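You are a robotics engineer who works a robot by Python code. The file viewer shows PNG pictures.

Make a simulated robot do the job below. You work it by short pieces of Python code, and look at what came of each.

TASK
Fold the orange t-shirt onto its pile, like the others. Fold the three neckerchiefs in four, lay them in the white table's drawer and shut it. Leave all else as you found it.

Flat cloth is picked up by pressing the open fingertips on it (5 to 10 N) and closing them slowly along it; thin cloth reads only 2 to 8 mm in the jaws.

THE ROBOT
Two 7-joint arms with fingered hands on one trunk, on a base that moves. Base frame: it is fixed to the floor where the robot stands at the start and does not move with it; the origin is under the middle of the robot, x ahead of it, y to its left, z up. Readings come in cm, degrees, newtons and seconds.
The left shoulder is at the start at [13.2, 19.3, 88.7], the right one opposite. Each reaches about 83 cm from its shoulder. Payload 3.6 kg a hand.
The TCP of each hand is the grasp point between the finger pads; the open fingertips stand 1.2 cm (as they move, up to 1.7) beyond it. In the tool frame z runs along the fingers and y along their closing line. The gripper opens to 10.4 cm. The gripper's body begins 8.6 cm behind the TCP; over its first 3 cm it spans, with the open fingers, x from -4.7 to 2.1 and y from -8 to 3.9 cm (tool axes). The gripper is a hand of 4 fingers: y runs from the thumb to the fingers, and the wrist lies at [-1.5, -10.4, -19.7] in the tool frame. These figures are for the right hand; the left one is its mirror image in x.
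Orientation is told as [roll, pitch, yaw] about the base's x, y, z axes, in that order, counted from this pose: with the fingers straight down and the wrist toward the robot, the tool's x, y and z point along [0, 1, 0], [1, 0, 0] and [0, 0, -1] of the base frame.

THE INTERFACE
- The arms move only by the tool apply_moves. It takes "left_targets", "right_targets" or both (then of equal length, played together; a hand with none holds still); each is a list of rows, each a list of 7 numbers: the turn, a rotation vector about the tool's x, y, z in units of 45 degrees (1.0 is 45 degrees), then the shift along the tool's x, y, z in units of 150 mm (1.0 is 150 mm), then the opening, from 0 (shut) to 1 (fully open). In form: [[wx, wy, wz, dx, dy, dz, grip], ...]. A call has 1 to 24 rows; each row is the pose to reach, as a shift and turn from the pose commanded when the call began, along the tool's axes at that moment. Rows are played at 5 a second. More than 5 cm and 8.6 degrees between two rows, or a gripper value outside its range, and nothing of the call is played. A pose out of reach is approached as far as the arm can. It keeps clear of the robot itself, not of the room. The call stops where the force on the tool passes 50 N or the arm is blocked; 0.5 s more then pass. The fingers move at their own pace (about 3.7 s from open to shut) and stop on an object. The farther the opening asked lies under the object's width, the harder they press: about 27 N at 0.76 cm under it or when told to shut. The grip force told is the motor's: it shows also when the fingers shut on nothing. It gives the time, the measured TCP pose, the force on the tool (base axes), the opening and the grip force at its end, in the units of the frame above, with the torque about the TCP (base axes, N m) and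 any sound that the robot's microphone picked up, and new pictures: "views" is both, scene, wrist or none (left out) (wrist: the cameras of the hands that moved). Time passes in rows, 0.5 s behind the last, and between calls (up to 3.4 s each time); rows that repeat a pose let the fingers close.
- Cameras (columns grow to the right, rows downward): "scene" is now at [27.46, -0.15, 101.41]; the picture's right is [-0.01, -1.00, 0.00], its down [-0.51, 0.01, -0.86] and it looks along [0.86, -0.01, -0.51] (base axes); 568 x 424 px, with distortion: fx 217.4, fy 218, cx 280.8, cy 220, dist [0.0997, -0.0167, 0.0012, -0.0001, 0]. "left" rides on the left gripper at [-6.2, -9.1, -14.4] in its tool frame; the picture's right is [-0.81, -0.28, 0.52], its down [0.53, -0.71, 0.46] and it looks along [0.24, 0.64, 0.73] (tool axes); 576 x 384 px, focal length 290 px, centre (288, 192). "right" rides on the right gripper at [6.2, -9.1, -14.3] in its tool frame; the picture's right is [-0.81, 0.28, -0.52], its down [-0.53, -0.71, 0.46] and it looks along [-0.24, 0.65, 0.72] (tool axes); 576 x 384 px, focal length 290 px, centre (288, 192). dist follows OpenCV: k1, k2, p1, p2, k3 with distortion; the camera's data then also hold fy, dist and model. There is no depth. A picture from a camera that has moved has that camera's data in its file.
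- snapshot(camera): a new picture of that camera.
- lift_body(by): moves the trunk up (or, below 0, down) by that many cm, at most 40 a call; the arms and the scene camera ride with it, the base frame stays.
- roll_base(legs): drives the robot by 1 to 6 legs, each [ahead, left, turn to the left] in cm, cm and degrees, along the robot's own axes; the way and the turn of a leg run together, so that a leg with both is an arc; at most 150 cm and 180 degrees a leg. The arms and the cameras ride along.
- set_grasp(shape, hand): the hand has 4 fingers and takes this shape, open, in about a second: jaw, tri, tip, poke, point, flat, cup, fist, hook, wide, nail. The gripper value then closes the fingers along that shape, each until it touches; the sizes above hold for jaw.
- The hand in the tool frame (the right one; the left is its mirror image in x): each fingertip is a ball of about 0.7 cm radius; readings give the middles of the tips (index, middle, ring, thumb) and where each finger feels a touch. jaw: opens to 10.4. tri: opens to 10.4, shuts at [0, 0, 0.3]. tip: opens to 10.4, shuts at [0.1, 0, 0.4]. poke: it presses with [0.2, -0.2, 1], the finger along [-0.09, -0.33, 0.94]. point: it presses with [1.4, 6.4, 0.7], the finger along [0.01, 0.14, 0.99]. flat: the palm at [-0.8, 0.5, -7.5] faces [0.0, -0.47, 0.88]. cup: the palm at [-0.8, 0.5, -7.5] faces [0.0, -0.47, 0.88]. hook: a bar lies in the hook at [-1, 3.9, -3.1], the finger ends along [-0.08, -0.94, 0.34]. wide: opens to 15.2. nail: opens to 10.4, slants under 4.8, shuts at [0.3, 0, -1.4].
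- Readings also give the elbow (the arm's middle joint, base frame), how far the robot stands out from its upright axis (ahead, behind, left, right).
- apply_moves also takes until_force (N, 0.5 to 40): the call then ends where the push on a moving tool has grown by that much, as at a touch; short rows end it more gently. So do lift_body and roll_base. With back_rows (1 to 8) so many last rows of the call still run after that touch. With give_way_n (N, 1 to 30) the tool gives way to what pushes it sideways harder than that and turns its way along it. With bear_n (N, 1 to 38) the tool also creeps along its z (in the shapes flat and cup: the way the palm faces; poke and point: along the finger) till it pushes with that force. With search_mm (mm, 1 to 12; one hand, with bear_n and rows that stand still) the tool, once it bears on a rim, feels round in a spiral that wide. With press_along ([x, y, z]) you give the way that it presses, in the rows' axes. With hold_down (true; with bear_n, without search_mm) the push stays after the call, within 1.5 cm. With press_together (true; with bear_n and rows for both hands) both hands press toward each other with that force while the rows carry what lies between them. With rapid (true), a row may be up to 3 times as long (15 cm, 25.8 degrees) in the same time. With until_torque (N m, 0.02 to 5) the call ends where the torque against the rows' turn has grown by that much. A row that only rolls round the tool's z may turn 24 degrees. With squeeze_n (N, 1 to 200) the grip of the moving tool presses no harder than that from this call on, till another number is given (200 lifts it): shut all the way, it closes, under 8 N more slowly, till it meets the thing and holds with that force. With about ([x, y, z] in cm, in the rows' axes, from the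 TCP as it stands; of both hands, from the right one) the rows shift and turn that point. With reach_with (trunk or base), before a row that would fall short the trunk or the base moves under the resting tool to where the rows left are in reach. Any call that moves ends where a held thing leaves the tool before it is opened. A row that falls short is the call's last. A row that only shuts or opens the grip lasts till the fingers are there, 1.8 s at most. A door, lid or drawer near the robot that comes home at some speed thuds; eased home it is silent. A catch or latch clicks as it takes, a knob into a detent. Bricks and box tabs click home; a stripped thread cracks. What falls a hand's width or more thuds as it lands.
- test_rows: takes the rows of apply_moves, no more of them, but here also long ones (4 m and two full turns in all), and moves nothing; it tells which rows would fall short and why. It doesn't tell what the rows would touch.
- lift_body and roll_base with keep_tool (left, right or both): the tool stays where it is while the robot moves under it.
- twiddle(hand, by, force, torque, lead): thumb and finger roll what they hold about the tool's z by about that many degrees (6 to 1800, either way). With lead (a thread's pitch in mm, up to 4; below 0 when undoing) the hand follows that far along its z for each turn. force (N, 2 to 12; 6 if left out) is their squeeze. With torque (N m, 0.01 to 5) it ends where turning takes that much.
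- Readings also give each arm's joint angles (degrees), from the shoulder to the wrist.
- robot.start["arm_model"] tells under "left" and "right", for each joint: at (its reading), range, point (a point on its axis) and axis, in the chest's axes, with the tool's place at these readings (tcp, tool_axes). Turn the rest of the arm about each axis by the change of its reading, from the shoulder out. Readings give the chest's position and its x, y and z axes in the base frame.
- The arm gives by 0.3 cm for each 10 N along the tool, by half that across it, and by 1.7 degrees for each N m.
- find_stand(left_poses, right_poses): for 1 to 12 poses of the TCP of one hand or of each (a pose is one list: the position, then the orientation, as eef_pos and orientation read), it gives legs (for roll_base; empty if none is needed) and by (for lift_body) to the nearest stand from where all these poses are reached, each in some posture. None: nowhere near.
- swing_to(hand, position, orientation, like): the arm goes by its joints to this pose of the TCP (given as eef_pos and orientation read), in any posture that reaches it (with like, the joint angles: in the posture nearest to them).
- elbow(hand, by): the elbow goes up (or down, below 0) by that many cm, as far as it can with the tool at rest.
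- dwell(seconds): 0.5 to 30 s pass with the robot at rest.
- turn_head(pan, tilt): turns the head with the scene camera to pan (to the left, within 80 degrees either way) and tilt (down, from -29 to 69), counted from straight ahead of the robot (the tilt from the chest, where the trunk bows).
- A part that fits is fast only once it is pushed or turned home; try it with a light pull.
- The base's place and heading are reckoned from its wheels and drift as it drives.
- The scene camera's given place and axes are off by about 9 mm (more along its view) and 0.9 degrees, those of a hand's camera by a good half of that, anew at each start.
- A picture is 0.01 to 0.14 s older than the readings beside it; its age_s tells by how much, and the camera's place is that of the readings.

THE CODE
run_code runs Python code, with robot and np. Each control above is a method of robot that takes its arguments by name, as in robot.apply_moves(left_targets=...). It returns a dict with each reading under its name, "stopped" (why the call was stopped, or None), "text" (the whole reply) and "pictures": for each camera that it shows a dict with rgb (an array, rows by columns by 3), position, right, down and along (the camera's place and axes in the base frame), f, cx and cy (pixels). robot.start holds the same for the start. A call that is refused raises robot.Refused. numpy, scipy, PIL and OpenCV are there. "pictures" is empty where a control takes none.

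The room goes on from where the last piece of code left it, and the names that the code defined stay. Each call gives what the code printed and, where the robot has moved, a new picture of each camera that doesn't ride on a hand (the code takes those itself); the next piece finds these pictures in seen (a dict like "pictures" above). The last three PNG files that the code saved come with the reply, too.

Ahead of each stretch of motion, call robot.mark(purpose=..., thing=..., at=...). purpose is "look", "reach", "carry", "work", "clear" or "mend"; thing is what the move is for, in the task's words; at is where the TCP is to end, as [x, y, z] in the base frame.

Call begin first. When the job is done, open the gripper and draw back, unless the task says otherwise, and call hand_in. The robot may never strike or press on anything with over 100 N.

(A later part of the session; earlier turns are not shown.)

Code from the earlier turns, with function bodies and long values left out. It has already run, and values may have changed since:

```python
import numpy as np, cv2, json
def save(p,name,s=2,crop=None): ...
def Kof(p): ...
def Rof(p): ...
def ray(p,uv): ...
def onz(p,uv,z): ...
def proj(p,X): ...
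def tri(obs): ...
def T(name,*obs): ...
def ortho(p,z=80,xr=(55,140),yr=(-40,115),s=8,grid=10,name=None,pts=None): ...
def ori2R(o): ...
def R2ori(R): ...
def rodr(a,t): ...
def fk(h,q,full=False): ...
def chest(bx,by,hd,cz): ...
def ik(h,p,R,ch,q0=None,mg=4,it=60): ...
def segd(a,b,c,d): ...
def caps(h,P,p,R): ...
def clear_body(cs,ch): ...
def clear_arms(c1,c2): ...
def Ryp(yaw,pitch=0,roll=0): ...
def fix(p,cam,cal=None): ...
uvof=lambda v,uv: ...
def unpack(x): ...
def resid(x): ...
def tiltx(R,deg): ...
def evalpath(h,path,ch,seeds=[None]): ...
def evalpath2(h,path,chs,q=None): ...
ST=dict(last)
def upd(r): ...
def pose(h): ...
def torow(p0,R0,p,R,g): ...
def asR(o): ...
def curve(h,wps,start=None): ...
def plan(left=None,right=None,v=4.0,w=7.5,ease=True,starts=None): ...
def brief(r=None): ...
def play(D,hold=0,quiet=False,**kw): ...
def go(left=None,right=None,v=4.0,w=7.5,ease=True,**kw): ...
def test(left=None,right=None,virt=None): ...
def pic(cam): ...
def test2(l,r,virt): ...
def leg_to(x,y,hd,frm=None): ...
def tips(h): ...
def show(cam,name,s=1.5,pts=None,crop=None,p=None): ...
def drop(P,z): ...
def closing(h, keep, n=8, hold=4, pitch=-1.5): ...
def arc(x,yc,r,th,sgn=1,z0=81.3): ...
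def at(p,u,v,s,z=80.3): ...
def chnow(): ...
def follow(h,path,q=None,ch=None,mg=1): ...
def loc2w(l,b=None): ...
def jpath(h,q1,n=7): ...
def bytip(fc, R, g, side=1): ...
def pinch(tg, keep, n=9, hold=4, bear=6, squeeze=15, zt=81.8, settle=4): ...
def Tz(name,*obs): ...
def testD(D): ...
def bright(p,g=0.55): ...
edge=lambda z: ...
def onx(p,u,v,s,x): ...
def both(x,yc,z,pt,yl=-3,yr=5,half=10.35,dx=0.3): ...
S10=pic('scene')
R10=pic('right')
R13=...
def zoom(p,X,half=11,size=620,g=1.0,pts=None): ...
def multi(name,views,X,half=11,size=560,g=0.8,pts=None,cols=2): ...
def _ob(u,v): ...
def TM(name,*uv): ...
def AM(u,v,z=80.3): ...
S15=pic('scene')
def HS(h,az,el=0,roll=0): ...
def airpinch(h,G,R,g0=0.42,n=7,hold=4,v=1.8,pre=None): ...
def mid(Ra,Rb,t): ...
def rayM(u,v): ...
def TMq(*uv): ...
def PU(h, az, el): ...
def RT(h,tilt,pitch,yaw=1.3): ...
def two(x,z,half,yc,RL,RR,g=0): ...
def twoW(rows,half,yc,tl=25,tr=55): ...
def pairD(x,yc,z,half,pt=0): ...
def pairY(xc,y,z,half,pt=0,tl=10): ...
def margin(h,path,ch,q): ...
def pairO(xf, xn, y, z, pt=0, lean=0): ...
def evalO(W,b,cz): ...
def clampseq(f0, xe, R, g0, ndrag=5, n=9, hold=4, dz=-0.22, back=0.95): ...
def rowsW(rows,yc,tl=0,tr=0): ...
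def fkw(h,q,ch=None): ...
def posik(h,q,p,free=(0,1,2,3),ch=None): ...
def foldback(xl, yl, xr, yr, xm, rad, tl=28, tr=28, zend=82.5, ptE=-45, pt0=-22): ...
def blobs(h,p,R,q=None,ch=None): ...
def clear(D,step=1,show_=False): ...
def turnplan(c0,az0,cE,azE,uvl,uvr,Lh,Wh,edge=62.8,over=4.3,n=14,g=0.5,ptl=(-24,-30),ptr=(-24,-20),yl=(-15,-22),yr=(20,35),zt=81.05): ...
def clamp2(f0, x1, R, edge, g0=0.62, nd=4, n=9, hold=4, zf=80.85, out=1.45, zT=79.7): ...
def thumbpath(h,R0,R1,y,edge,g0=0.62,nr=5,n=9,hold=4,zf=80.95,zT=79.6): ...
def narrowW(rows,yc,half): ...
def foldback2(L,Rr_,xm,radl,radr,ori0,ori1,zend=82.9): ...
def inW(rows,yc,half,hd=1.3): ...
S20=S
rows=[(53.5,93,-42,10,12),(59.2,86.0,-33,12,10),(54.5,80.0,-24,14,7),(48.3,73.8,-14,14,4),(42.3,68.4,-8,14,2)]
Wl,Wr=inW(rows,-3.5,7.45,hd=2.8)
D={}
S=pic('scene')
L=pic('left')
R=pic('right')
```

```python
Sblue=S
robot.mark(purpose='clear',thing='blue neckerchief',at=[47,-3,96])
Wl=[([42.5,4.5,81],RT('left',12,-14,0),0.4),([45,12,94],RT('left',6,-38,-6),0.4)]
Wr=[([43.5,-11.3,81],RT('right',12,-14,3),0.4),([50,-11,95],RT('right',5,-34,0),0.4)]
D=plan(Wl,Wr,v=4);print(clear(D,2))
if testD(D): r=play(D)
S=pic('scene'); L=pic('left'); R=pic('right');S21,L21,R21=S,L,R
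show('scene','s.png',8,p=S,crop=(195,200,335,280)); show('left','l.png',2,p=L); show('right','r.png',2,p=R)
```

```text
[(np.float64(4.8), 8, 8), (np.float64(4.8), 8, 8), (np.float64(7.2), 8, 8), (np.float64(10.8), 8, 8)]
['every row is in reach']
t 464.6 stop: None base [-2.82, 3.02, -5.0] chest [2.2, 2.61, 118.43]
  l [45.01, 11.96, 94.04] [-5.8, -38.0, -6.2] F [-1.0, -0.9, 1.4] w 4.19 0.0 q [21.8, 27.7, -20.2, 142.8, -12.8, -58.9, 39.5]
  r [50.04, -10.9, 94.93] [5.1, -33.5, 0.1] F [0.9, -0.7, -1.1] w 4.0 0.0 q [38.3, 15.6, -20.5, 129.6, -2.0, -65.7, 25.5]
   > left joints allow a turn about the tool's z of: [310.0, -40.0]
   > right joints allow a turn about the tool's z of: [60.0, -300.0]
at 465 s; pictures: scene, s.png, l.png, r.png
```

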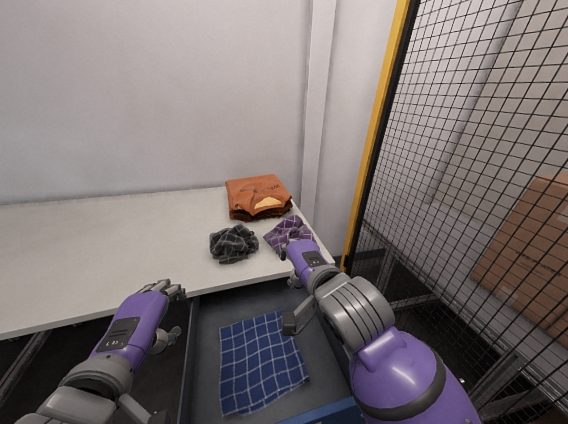

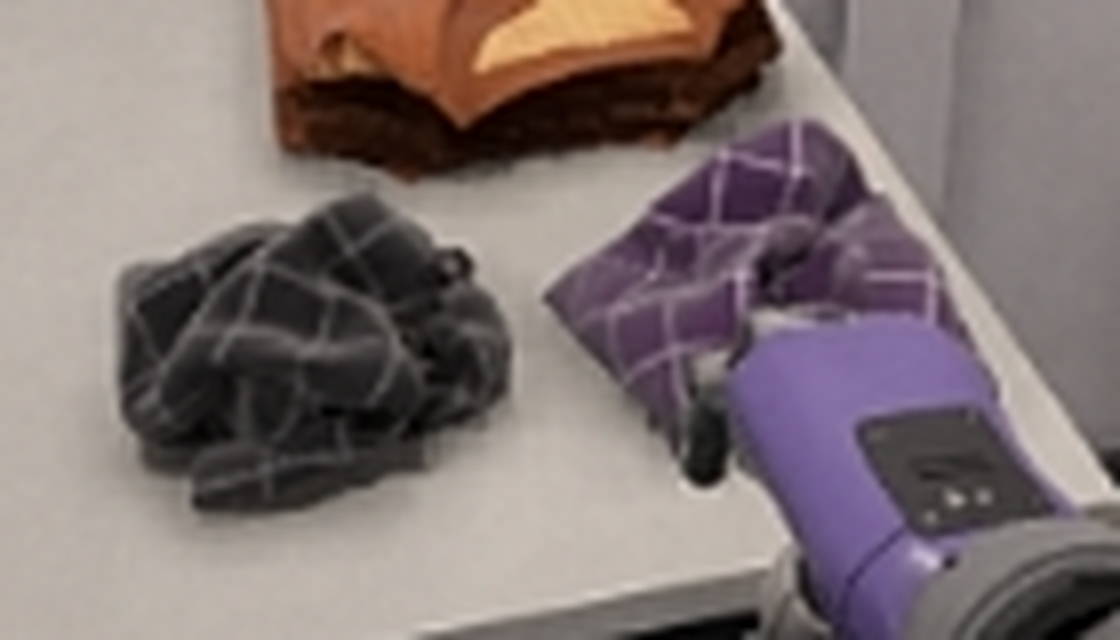

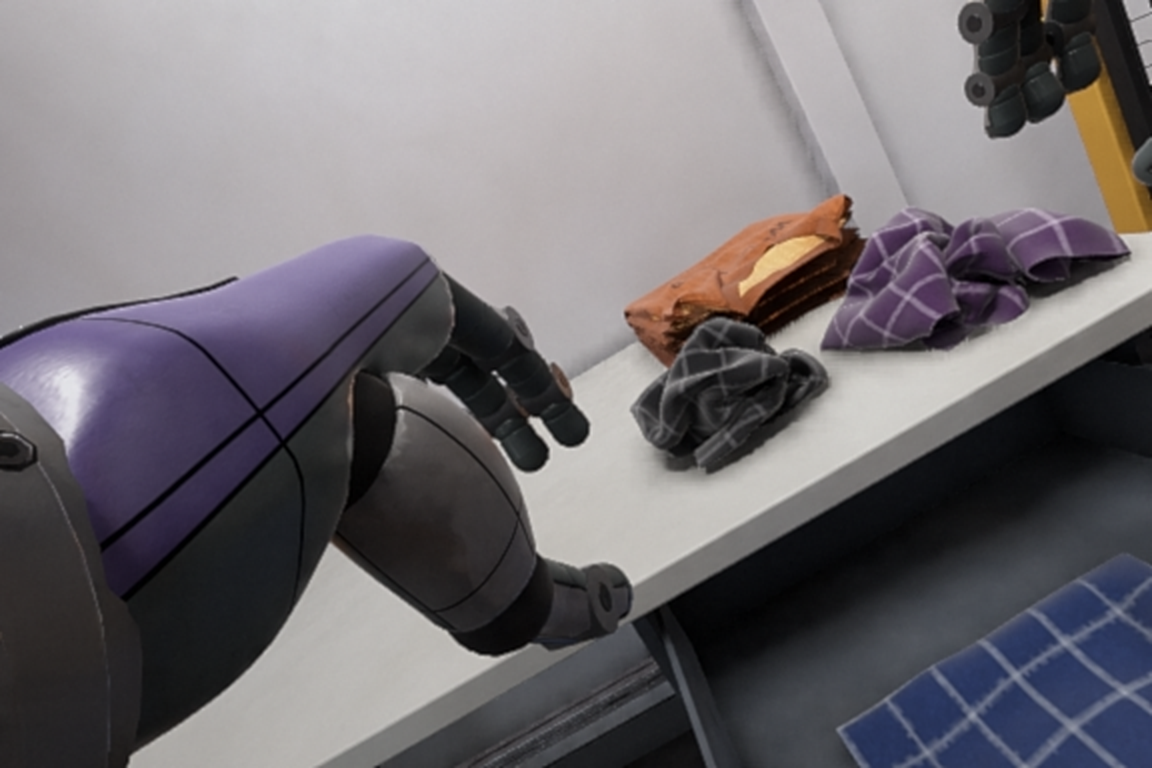

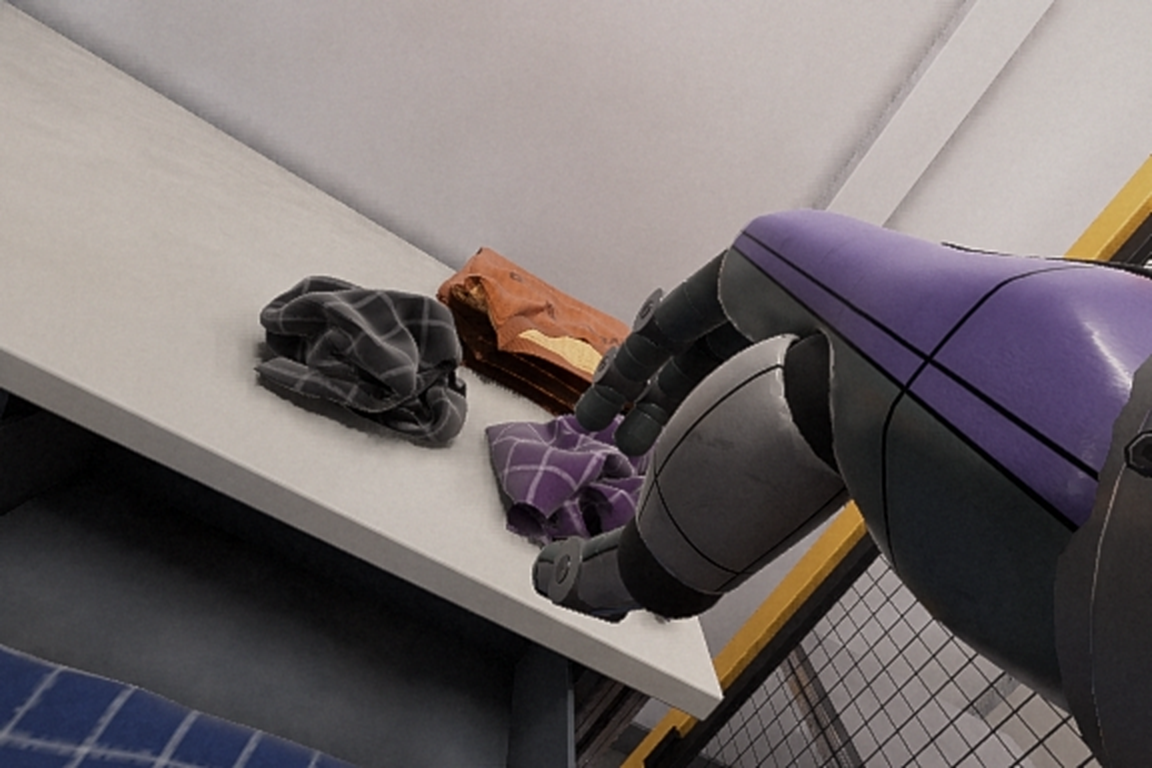

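```python
multi('m.png',[S21,L21,R21,S10,R10,R13],[76,2,82],12,500)
multi('m2.png',[S21,L21,S20,S10,R10,R13],[76,-19,82],13,500)
```

```text
at 465 s; pictures: m.png, m2.png
```

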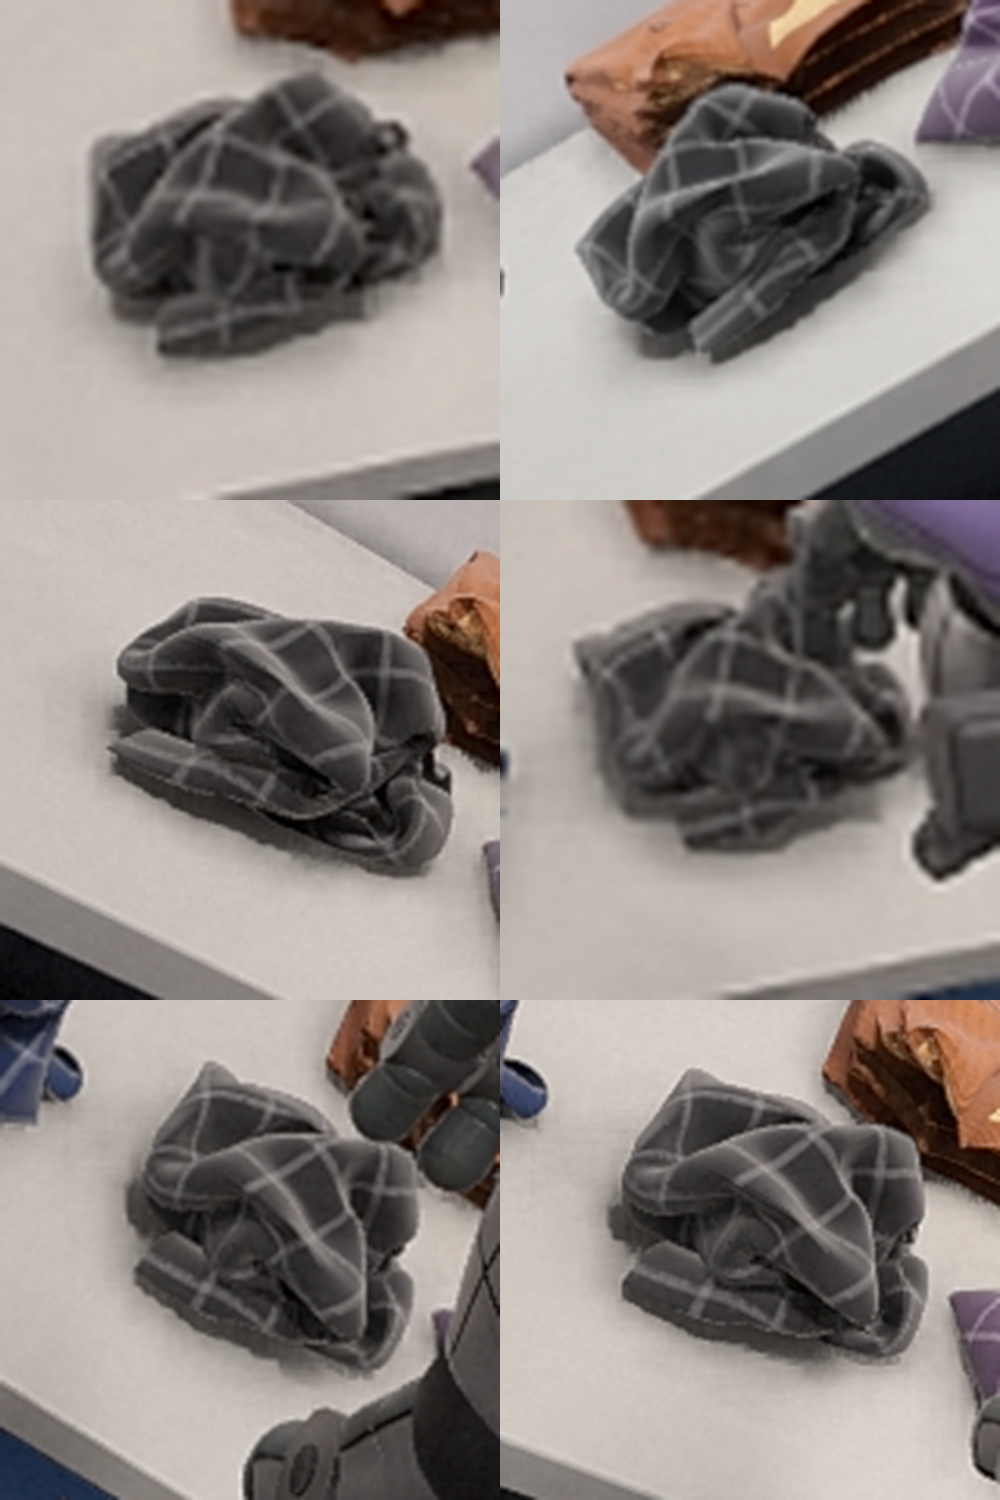

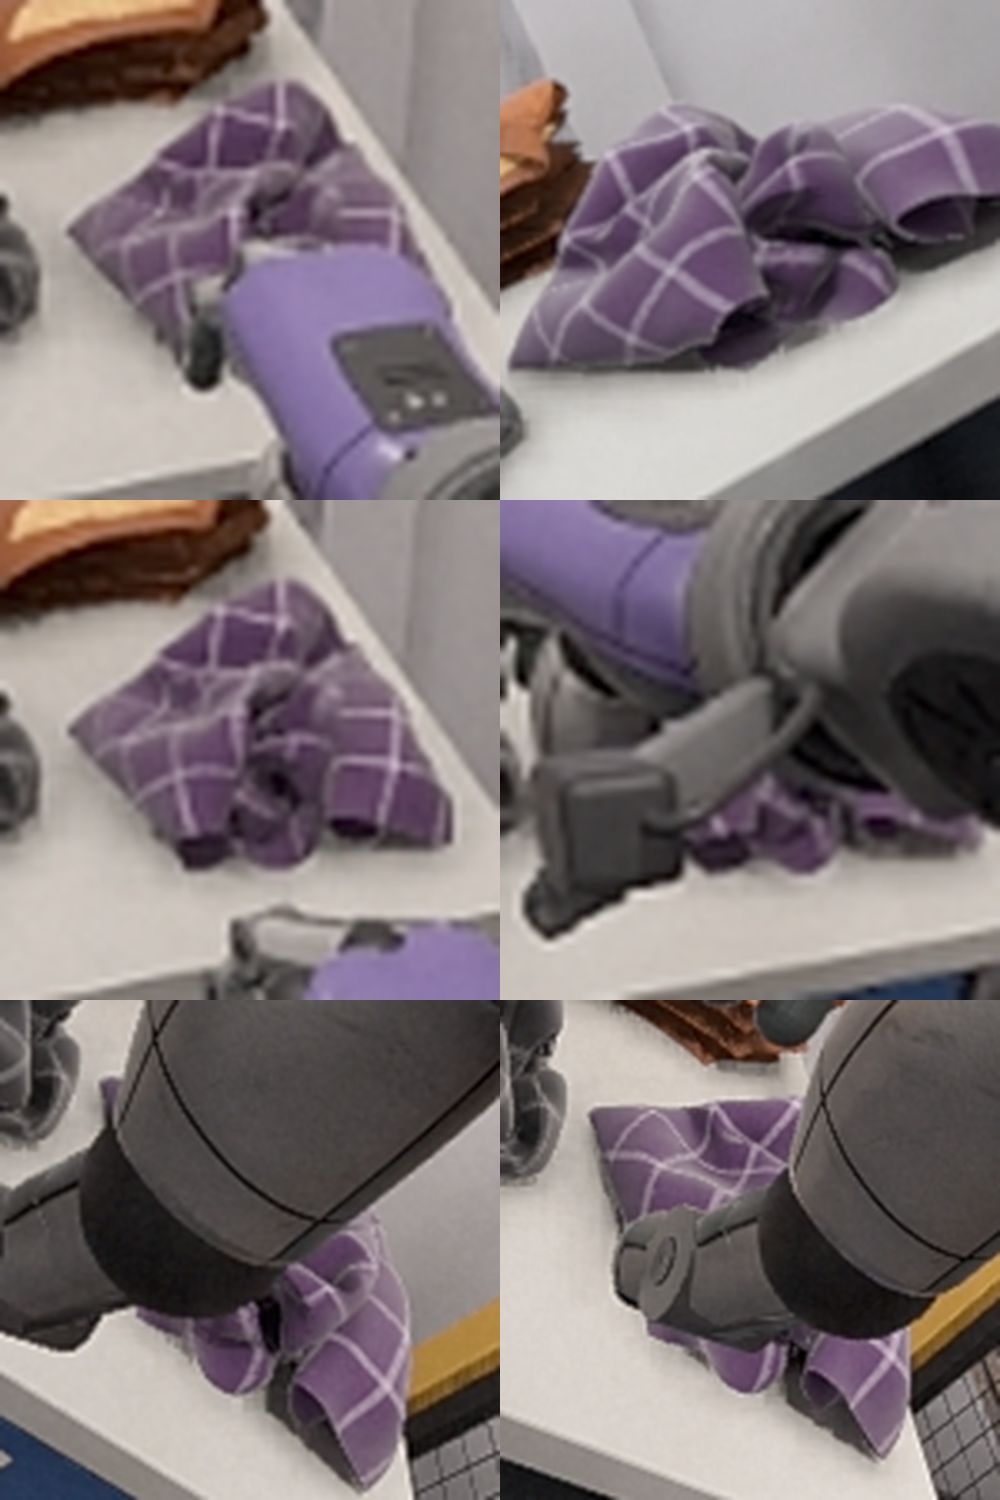

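```python
print([l for l in ST['text'].split('\n') if 'trunk' in l])
robot.mark(purpose='reach',thing='grey neckerchief',at=[70,38,95])
l1=leg_to(-1,30,-2);l2=leg_to(16.3,46.5,2.3,frm=[-1,30,-2]);print(l1,l2)
r=upd(robot.roll_base(legs=[l1,l2]));brief(r)
S=pic('scene'); R=pic('right');S22,R22=S,R
show('scene','s.png',2,p=S); show('right','r.png',2,p=R)
```

```text
['trunk travel left (down, up): [-40.8, 12.8]']
[0.1695351020682286, 27.043874360720558, 3.0000000000000004] [17.347208360298342, 16.45851446378133, 4.300000000000011]
t 469.4 stop: None base [15.37, 47.06, 2.4] chest [20.72, 47.24, 118.43]
  l [61.99, 61.98, 94.08] [-5.8, -38.1, 1.3] F [-1.0, -1.0, 1.3] w 4.19 0.0 q [21.9, 27.5, -20.3, 142.8, -12.9, -59.1, 39.4]
  r [69.92, 40.02, 94.95] [5.2, -33.5, 7.5] F [1.1, 0.5, -0.1] w 4.0 0.0 q [38.3, 15.6, -20.5, 129.6, -2.0, -65.6, 25.5]
at 469 s; pictures: scene, s.png, r.png
```

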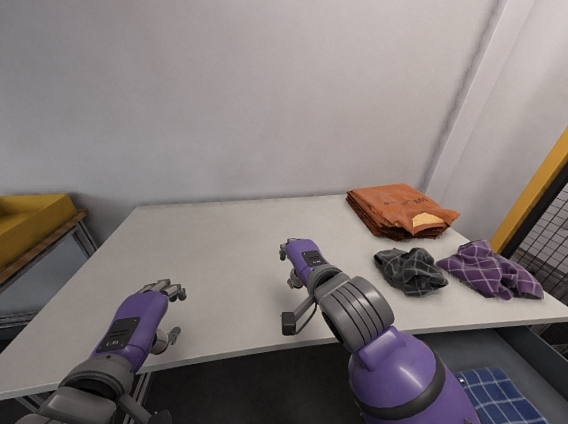

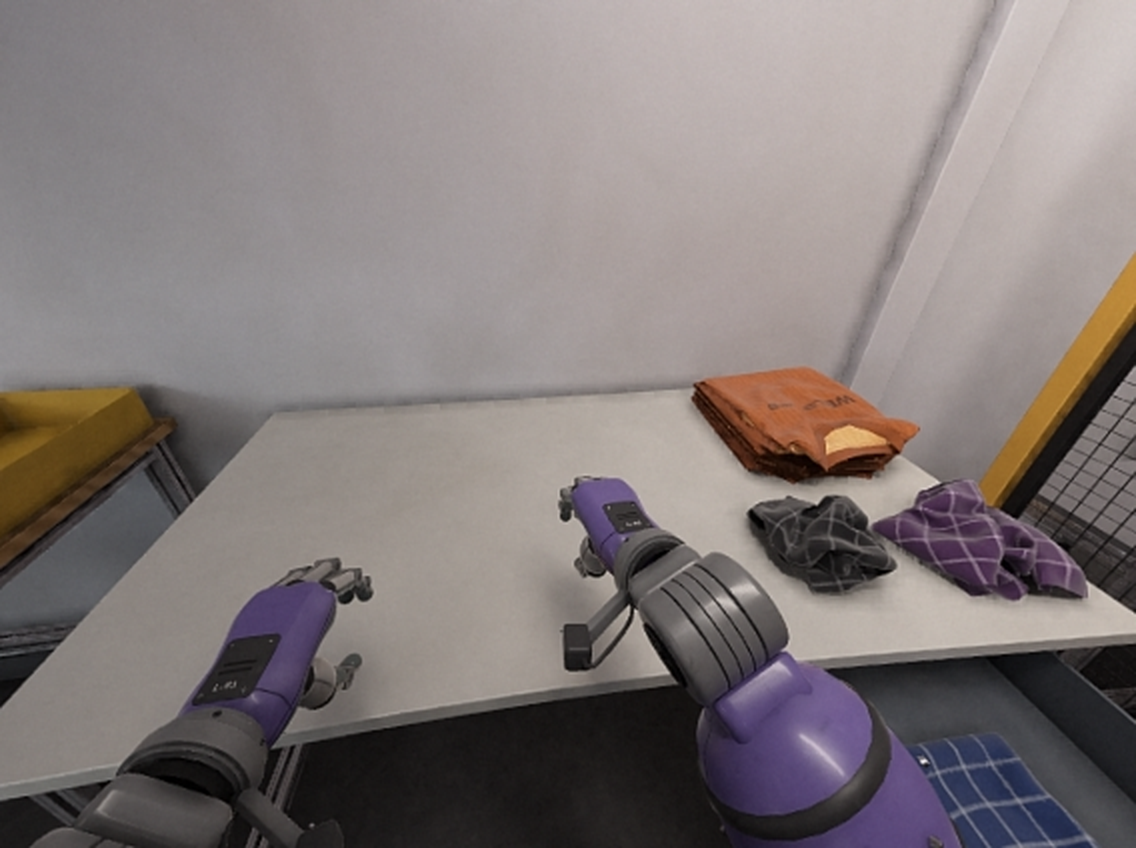

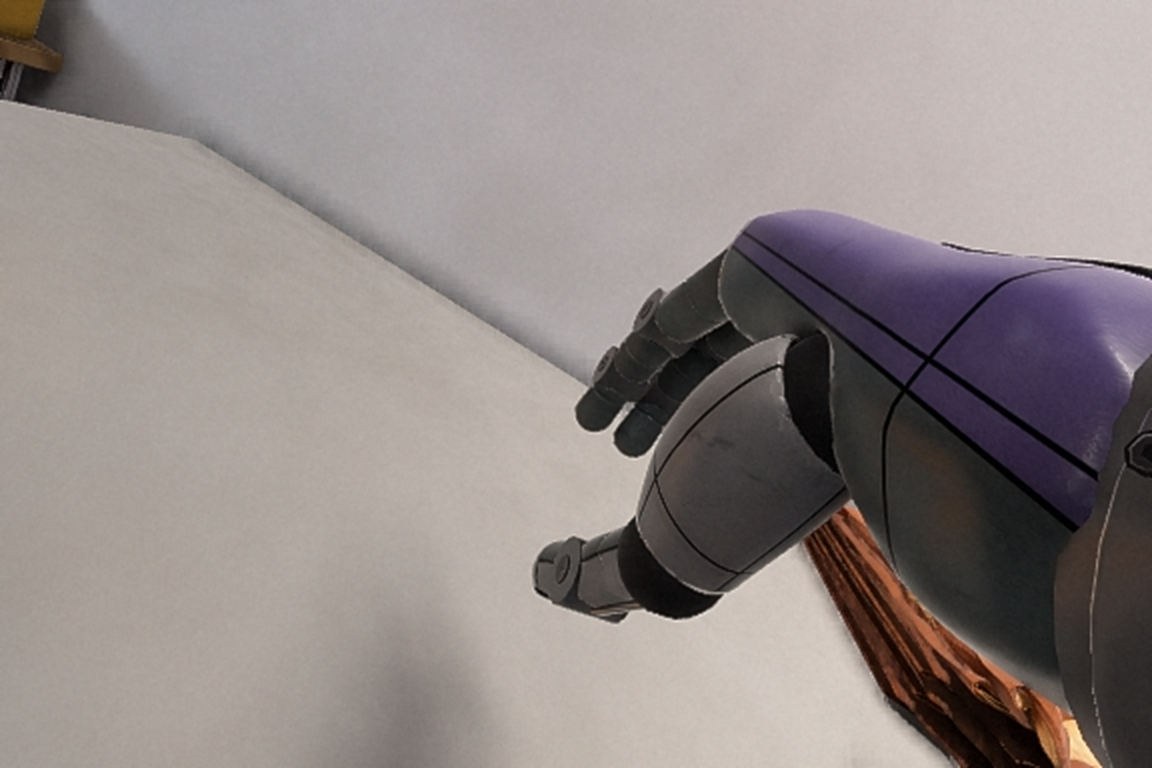

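```python
def edgefit(p,ys,x0=56,x1=68):
    out=[]
    g=cv2.cvtColor(p['rgb'],cv2.COLOR_RGB2GRAY).astype(np.float32)
    from scipy.ndimage import map_coordinates
    for y in ys:
        xs=np.arange(x0,x1,0.05);prof=0
        for dy in(-1,-.5,0,.5,1):
            uv=np.array([proj(p,[x,y+dy,80]) for x in xs]);prof=prof+map_coordinates(g,[uv[:,1],uv[:,0]],order=1)/5
        top=np.median(prof[-30:]);k=np.where(prof<top*0.88)[0]
        out.append((y,round(xs[k[-1]],2) if len(k) else None))
    return out
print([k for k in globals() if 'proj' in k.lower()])
for nm,p in(('S15',S15),('S22',S22)):
    print(nm,np.round(p['position'],1),edgefit(p,[85,75,55,48,42,36,5,-5,-15,-25]))
multi('m.png',[S21,L21,R21,S22],[79,2,84],11,560)
```

```text
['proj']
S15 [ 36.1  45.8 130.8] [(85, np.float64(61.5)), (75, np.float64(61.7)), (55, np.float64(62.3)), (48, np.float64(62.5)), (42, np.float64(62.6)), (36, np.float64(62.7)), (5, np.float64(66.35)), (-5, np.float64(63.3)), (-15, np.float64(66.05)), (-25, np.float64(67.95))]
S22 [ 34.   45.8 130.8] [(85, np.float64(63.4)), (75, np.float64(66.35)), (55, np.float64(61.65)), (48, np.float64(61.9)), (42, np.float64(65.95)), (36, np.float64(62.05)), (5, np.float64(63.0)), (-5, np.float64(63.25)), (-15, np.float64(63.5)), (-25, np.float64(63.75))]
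at 469 s; pictures: m.png
```

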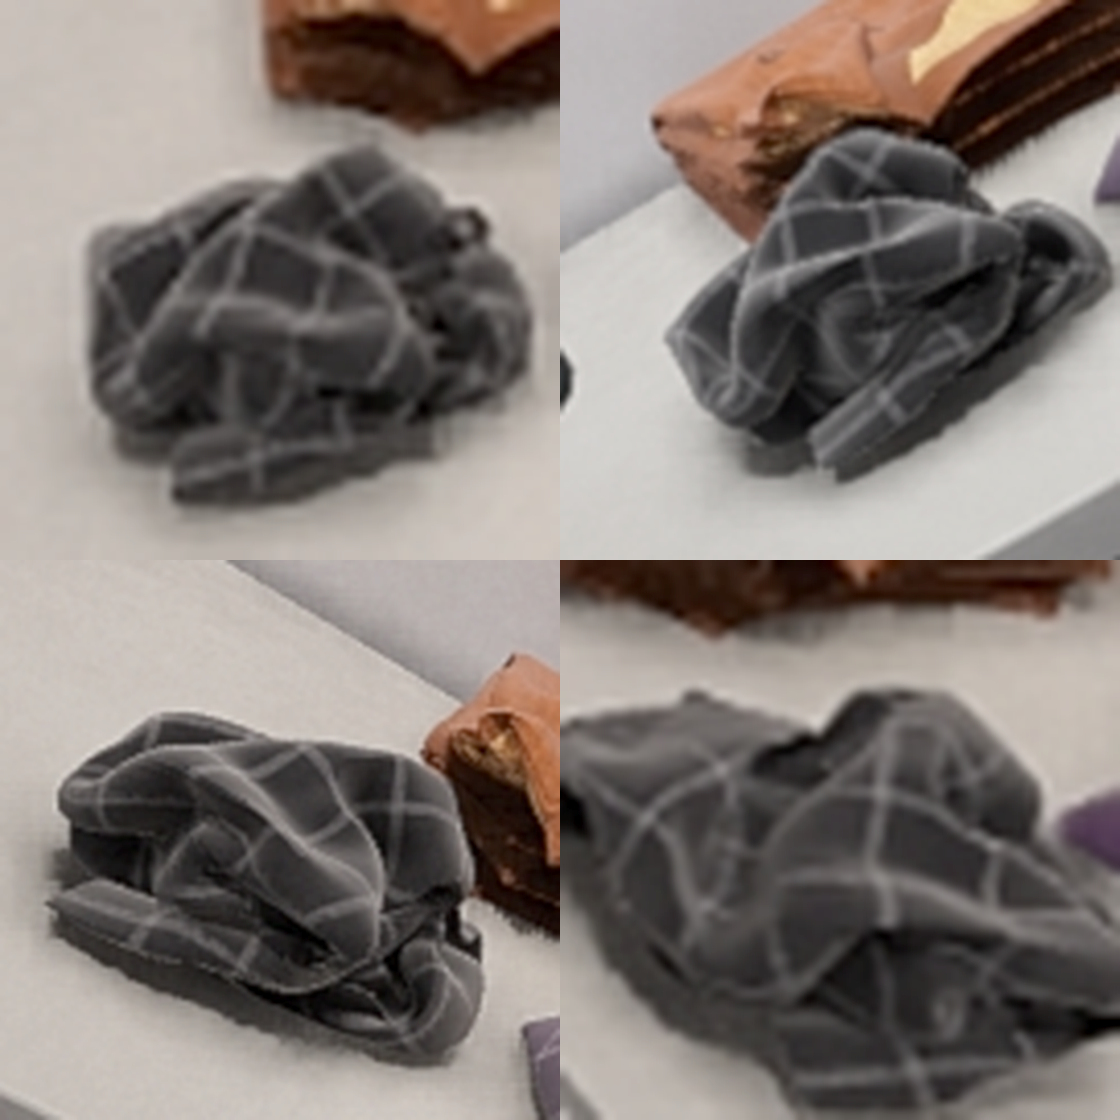

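```python
TM('a old',(247,228),(785,213),(255,740))
TM('a new',(785,213),(255,740),(885,792))
TM('b old',(225,298),(795,268),(215,773))
TM('b new',(795,268),(215,773),(880,878))
TM('c',(330,265),(875,205),(305,748),(1000,845))
TM('d',(320,325),(875,252),(262,790),(985,905))
TM('e',(350,210),(865,180),(400,810))
TM('tube end',(175,470),(815,440),(50,900))
TM('tube x',(258,465),(895,405),(145,925),(912,1085))
```

```text
a old [76.08  3.27 88.5 ] [0.56 0.18 0.7 ]
a new [76.63  3.49 88.28] [0.47 0.61 0.34]
b old [74.63  4.02 86.93] [0.18 0.11 0.23]
b new [75.02  4.14 86.7 ] [0.29 0.18 0.13]
c [74.41  0.95 88.29] [0.8  0.92 1.34 0.46]
d [73.47  1.59 86.71] [0.92 0.48 1.08 0.42]
e [79.52 -0.92 87.16] [0.27 0.2  0.38]
tube end [72.29  6.46 81.38] [0.15 0.31 0.45]
tube x [71.87  3.56 81.53] [0.02 0.09 0.35 0.43]
at 469 s; pictures: none, as the robot has not moved
```

```python
G=np.array([76.0,3.0,85.8]);Rg=Ryp(-28,-22)
robot.mark(purpose='reach',thing='grey neckerchief',at=G.tolist())
D=plan(right=[([72,18,97],Ryp(-14,-28),0.5),(G-Rg[:,2]*6,Rg,0.55),(G,Rg,0.55)],v=3.6)
if testD(D):
    D['right']+=[(G,Rg,0.55*max(0,1-(i+1)/8)) for i in range(11)]
    r=play(D,squeeze_n=15);print(r['right_fingertips'])
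S=pic('scene'); R=pic('right')
show('scene','s.png',5,p=S,crop=(340,190,540,330)); show('right','r.png',2,p=R)
```

```text
['every row is in reach']
t 476.9 stop: None base [15.41, 47.1, 2.4] chest [20.8, 47.32, 118.44]
  l [62.07, 62.06, 94.06] [-5.8, -38.1, 1.3] F [-0.8, -0.9, 1.2] w 4.19 0.0 q [21.9, 27.5, -20.3, 142.8, -12.9, -59.0, 39.4]
  r [75.91, 2.88, 85.8] [-0.2, -22.0, -28.3] F [1.0, 0.6, -0.6] w 0.55 14.4 q [40.2, 29.1, 9.7, 95.5, 2.9, -58.0, 26.8]
   > left_mean force: [-0.91, -0.93, 1.27]
   > right_mean force: [1.21, 0.43, -0.49]
   > right joints allow a turn about the tool's z of: [150.0, -140.0]
[[0.66, 1.0, 0.38], [-1.12, 0.75, 0.22], [-2.82, 0.55, 0.0], [0.14, -0.06, -0.03]]
at 477 s; pictures: scene, s.png, r.png
```

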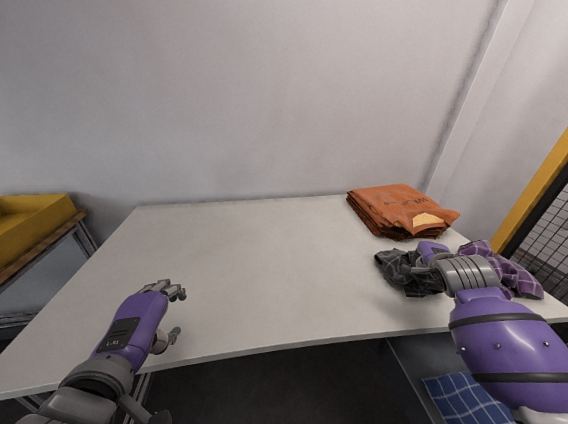

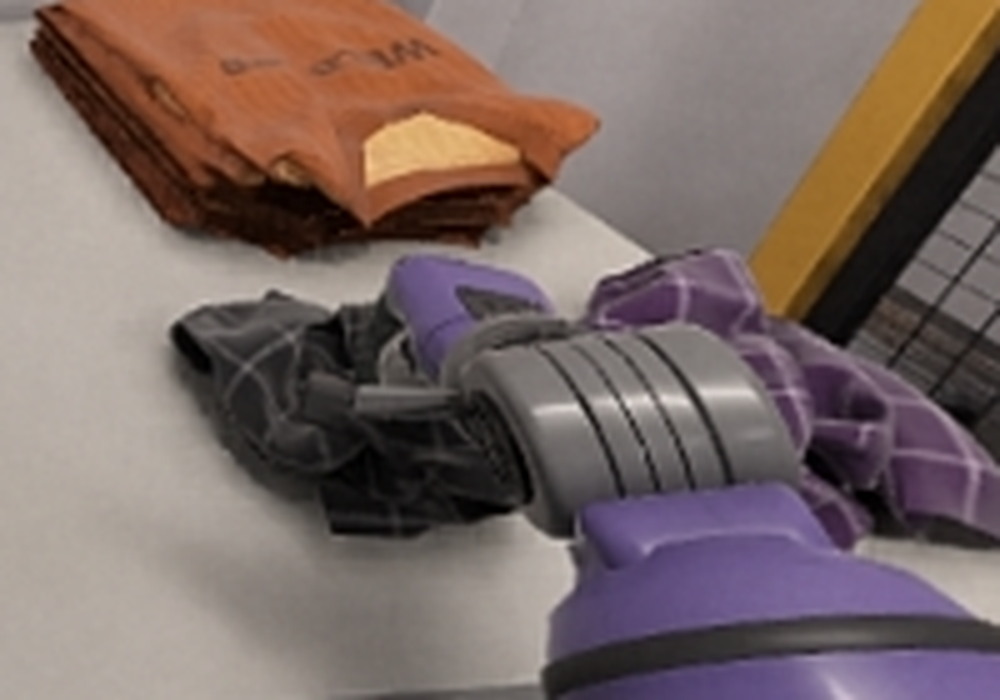

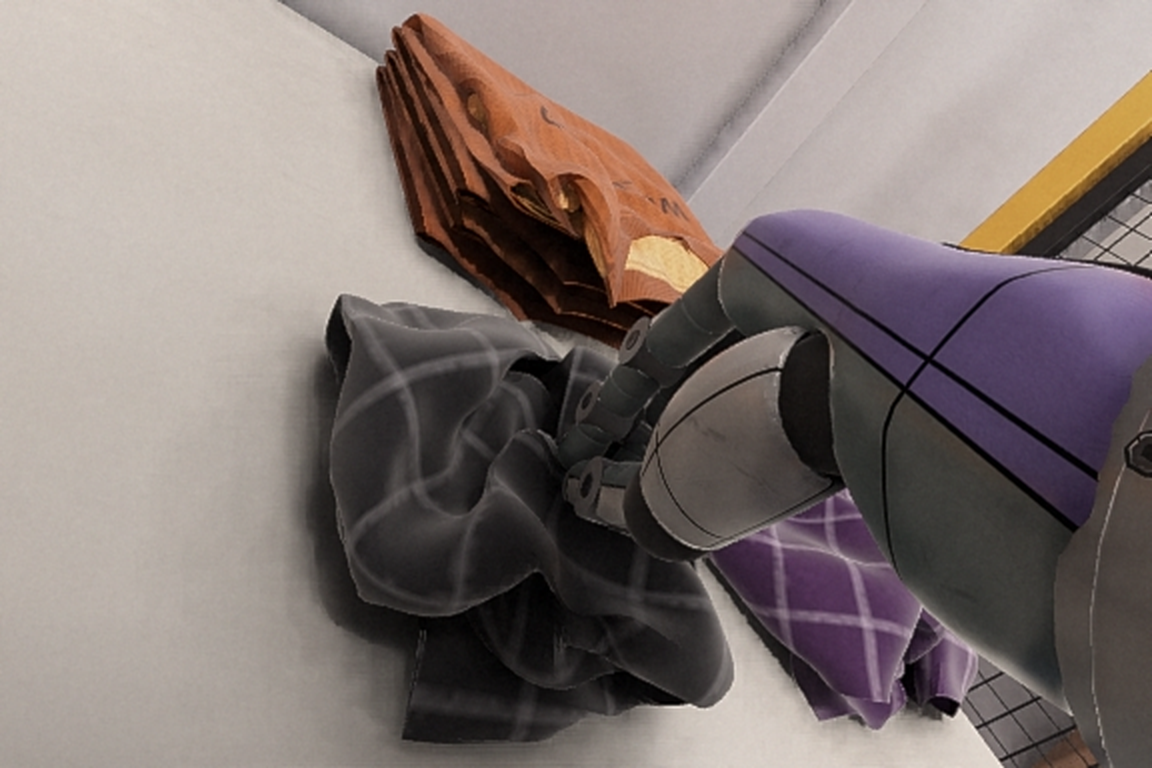

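```python
robot.mark(purpose='carry',thing='grey neckerchief',at=[78,36,140])
r=go(right=[([75.5,4.5,95],Ryp(-26,-26),0),([76,12,108],Ryp(-17,-36),0)],v=3.5)
S=pic('scene'); R=pic('right')
show('scene','s.png',2,p=S); show('right','r.png',2,p=R)
```

```text
t 479.2 stop: None base [15.41, 47.1, 2.4] chest [20.82, 47.32, 118.43]
  l [62.07, 62.05, 94.05] [-5.8, -38.1, 1.3] F [-0.9, -0.9, 1.3] w 4.19 0.0 q [21.9, 27.5, -20.4, 142.8, -13.0, -59.1, 39.4]
  r [75.98, 11.94, 108.09] [0.3, -36.1, -17.0] F [1.6, 0.3, -0.9] w 0.53 15.0 q [54.3, 34.7, 5.4, 120.1, 11.0, -78.0, 23.8]
   > right joints allow a turn about the tool's z of: [210.0, -220.0]
at 479 s; pictures: scene, s.png, r.png
```

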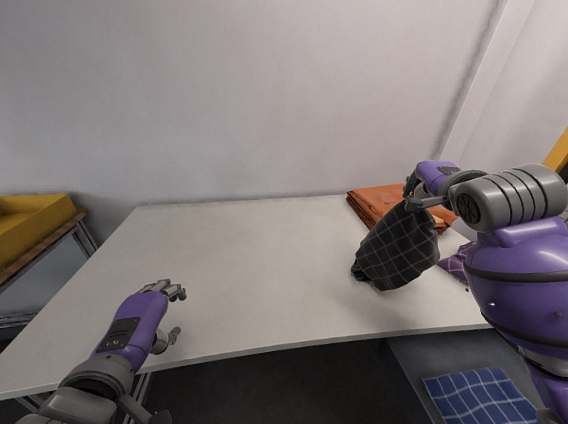

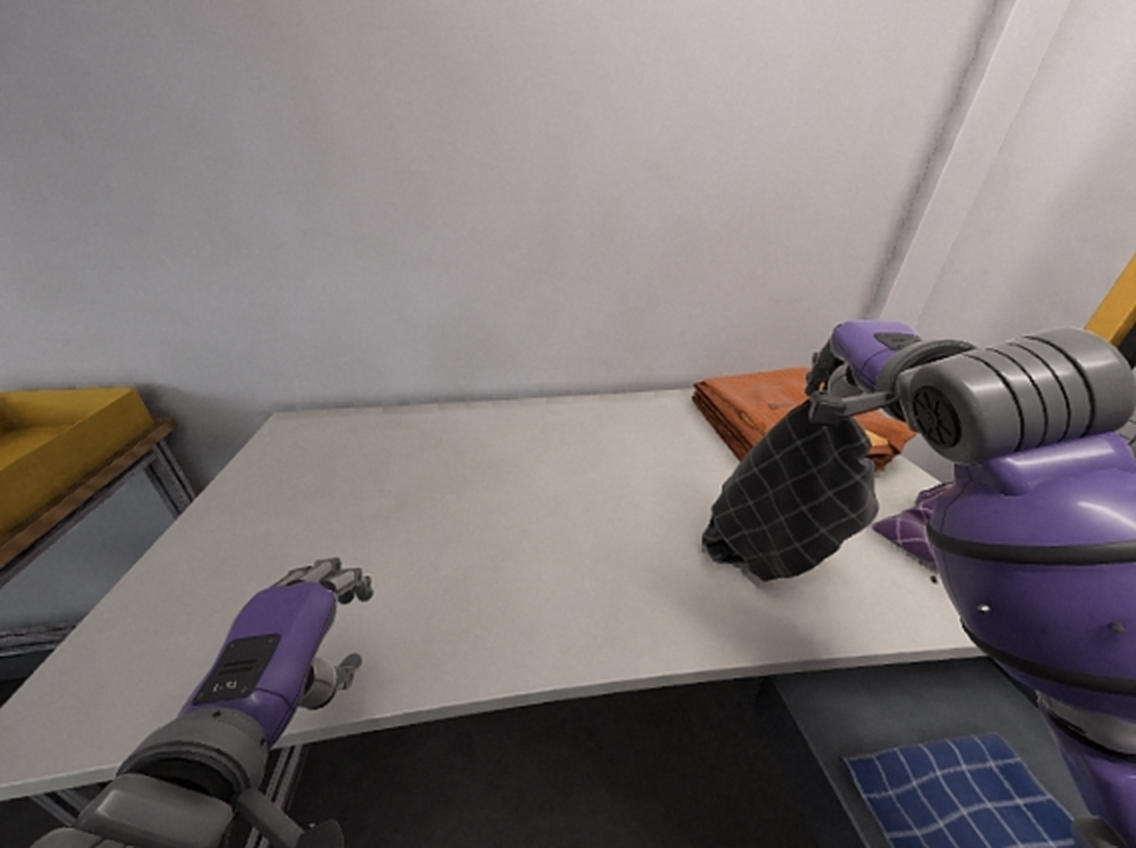

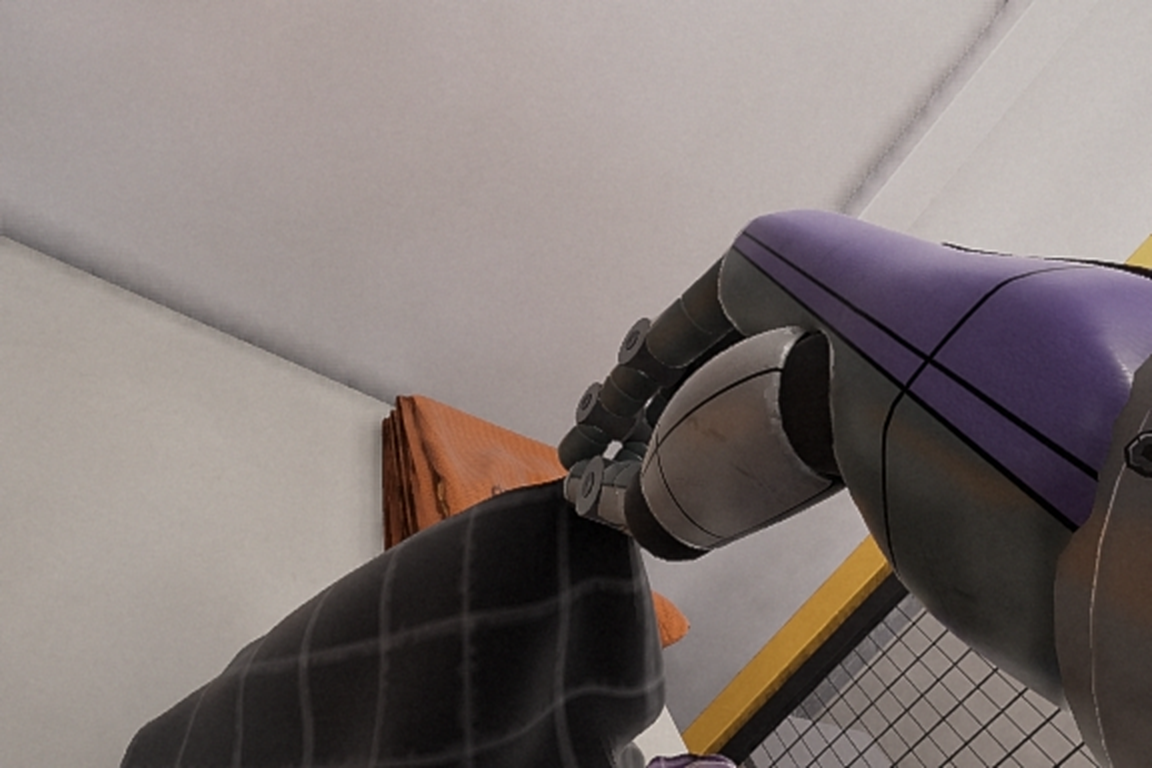

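```python
robot.mark(purpose='carry',thing='grey neckerchief',at=[76,38,138])
RLw=HS('left',-98,5)
D=plan(left=[([68,63,98],mid(pose('left')[1],RLw,0.5),0.42),([72,60,102],RLw,0.42)],right=[([77,25,125],Ryp(-4,-50),0),([76,38,138],Ryp(10,-60),0)],v=3.2,w=7.5)
print(len(D['left']),clear(D,3))
if testD(D): r=play(D,hold=1)
S=pic('scene'); L=pic('left');R=pic('right')
show('scene','s.png',2,p=S); show('left','l.png',2,p=L)
```

```text
15 [(np.float64(35.3), 8, 8), (np.float64(35.3), 8, 8), (np.float64(36.1), 8, 8), (np.float64(38.0), 8, 8), (np.float64(37.1), 2, 10)]
['every row is in reach']
t 483.3 stop: None base [15.41, 47.1, 2.4] chest [20.82, 47.32, 118.43]
  l [72.01, 60.0, 102.01] [-95.2, 0.0, -8.2] F [0.7, -2.1, 2.2] w 4.41 0.1 q [53.4, 27.7, -10.3, 83.5, 115.5, -57.3, 18.5]
  r [76.08, 38.01, 137.95] [-0.1, -60.0, 10.0] F [1.0, -0.3, -1.2] w 0.48 15.3 q [101.3, 14.2, -17.2, 113.4, 12.7, -84.2, 21.5]
   > left joints allow a turn about the tool's z of: [70.0, -120.0]
   > right joints allow a turn about the tool's z of: [90.0, -210.0]
at 484 s; pictures: scene, s.png, l.png
```

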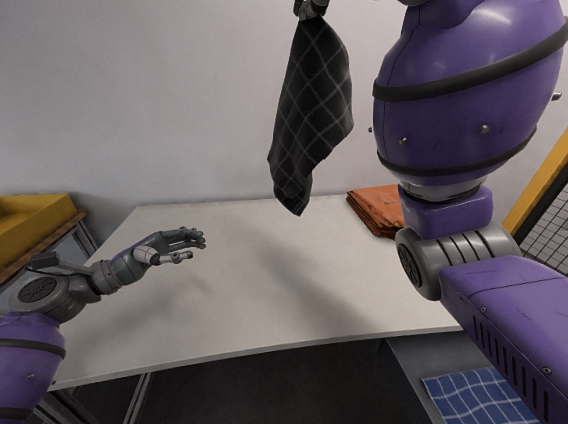

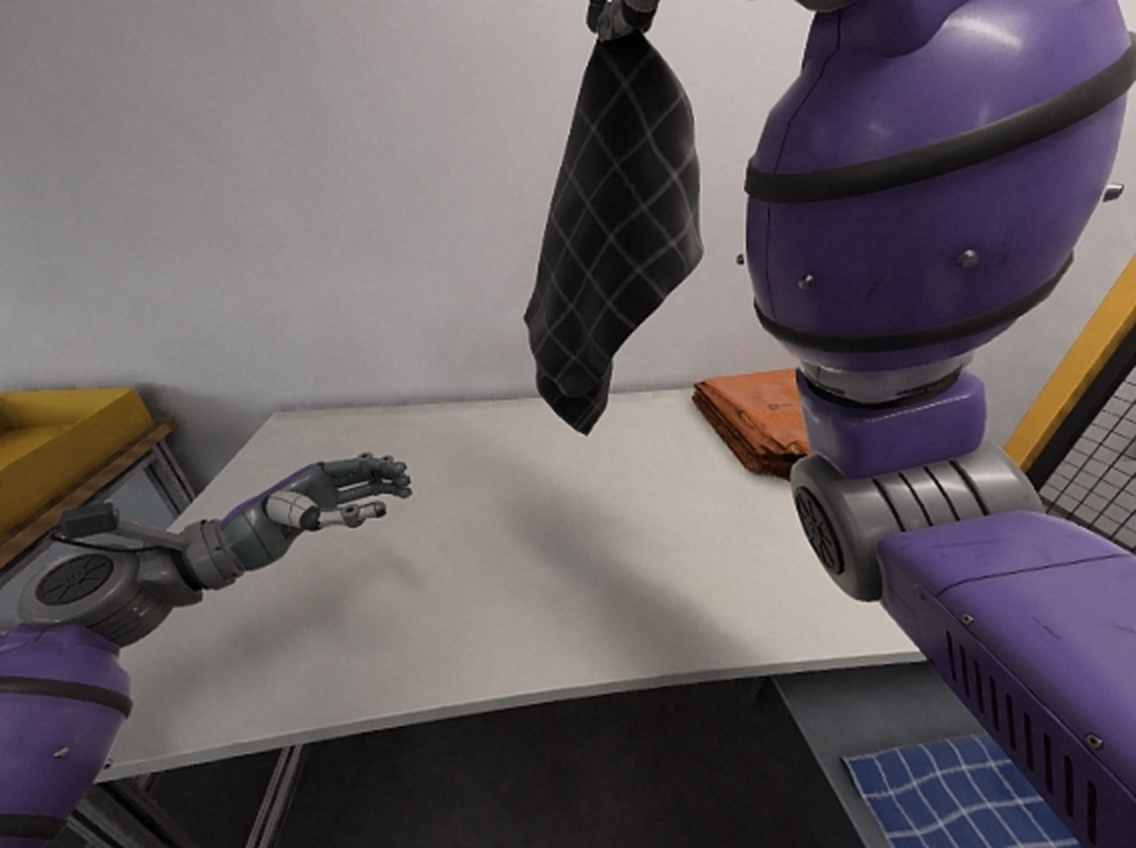

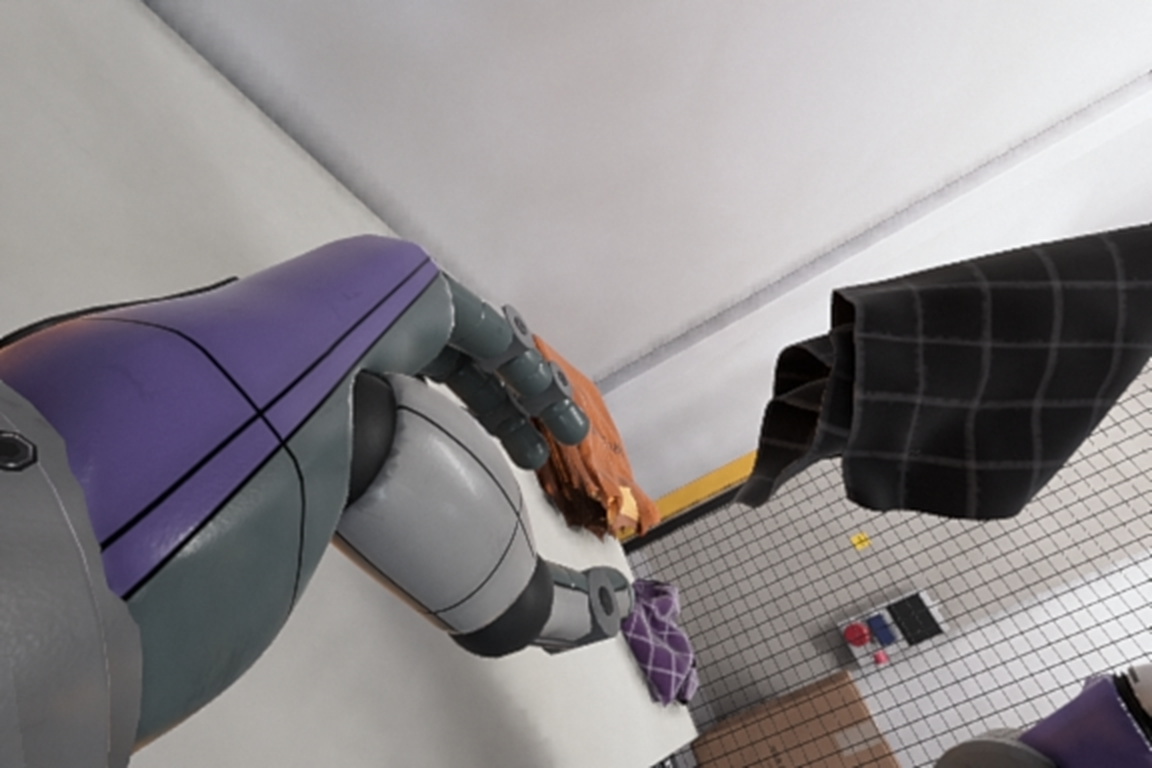

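```python
S23,L23,R23=S,L,R
multi('m.png',[S,L],[75,39,111],13,700,g=0.5)
show('right','r.png',2,p=R)
```

```text
at 484 s; pictures: m.png, r.png
```

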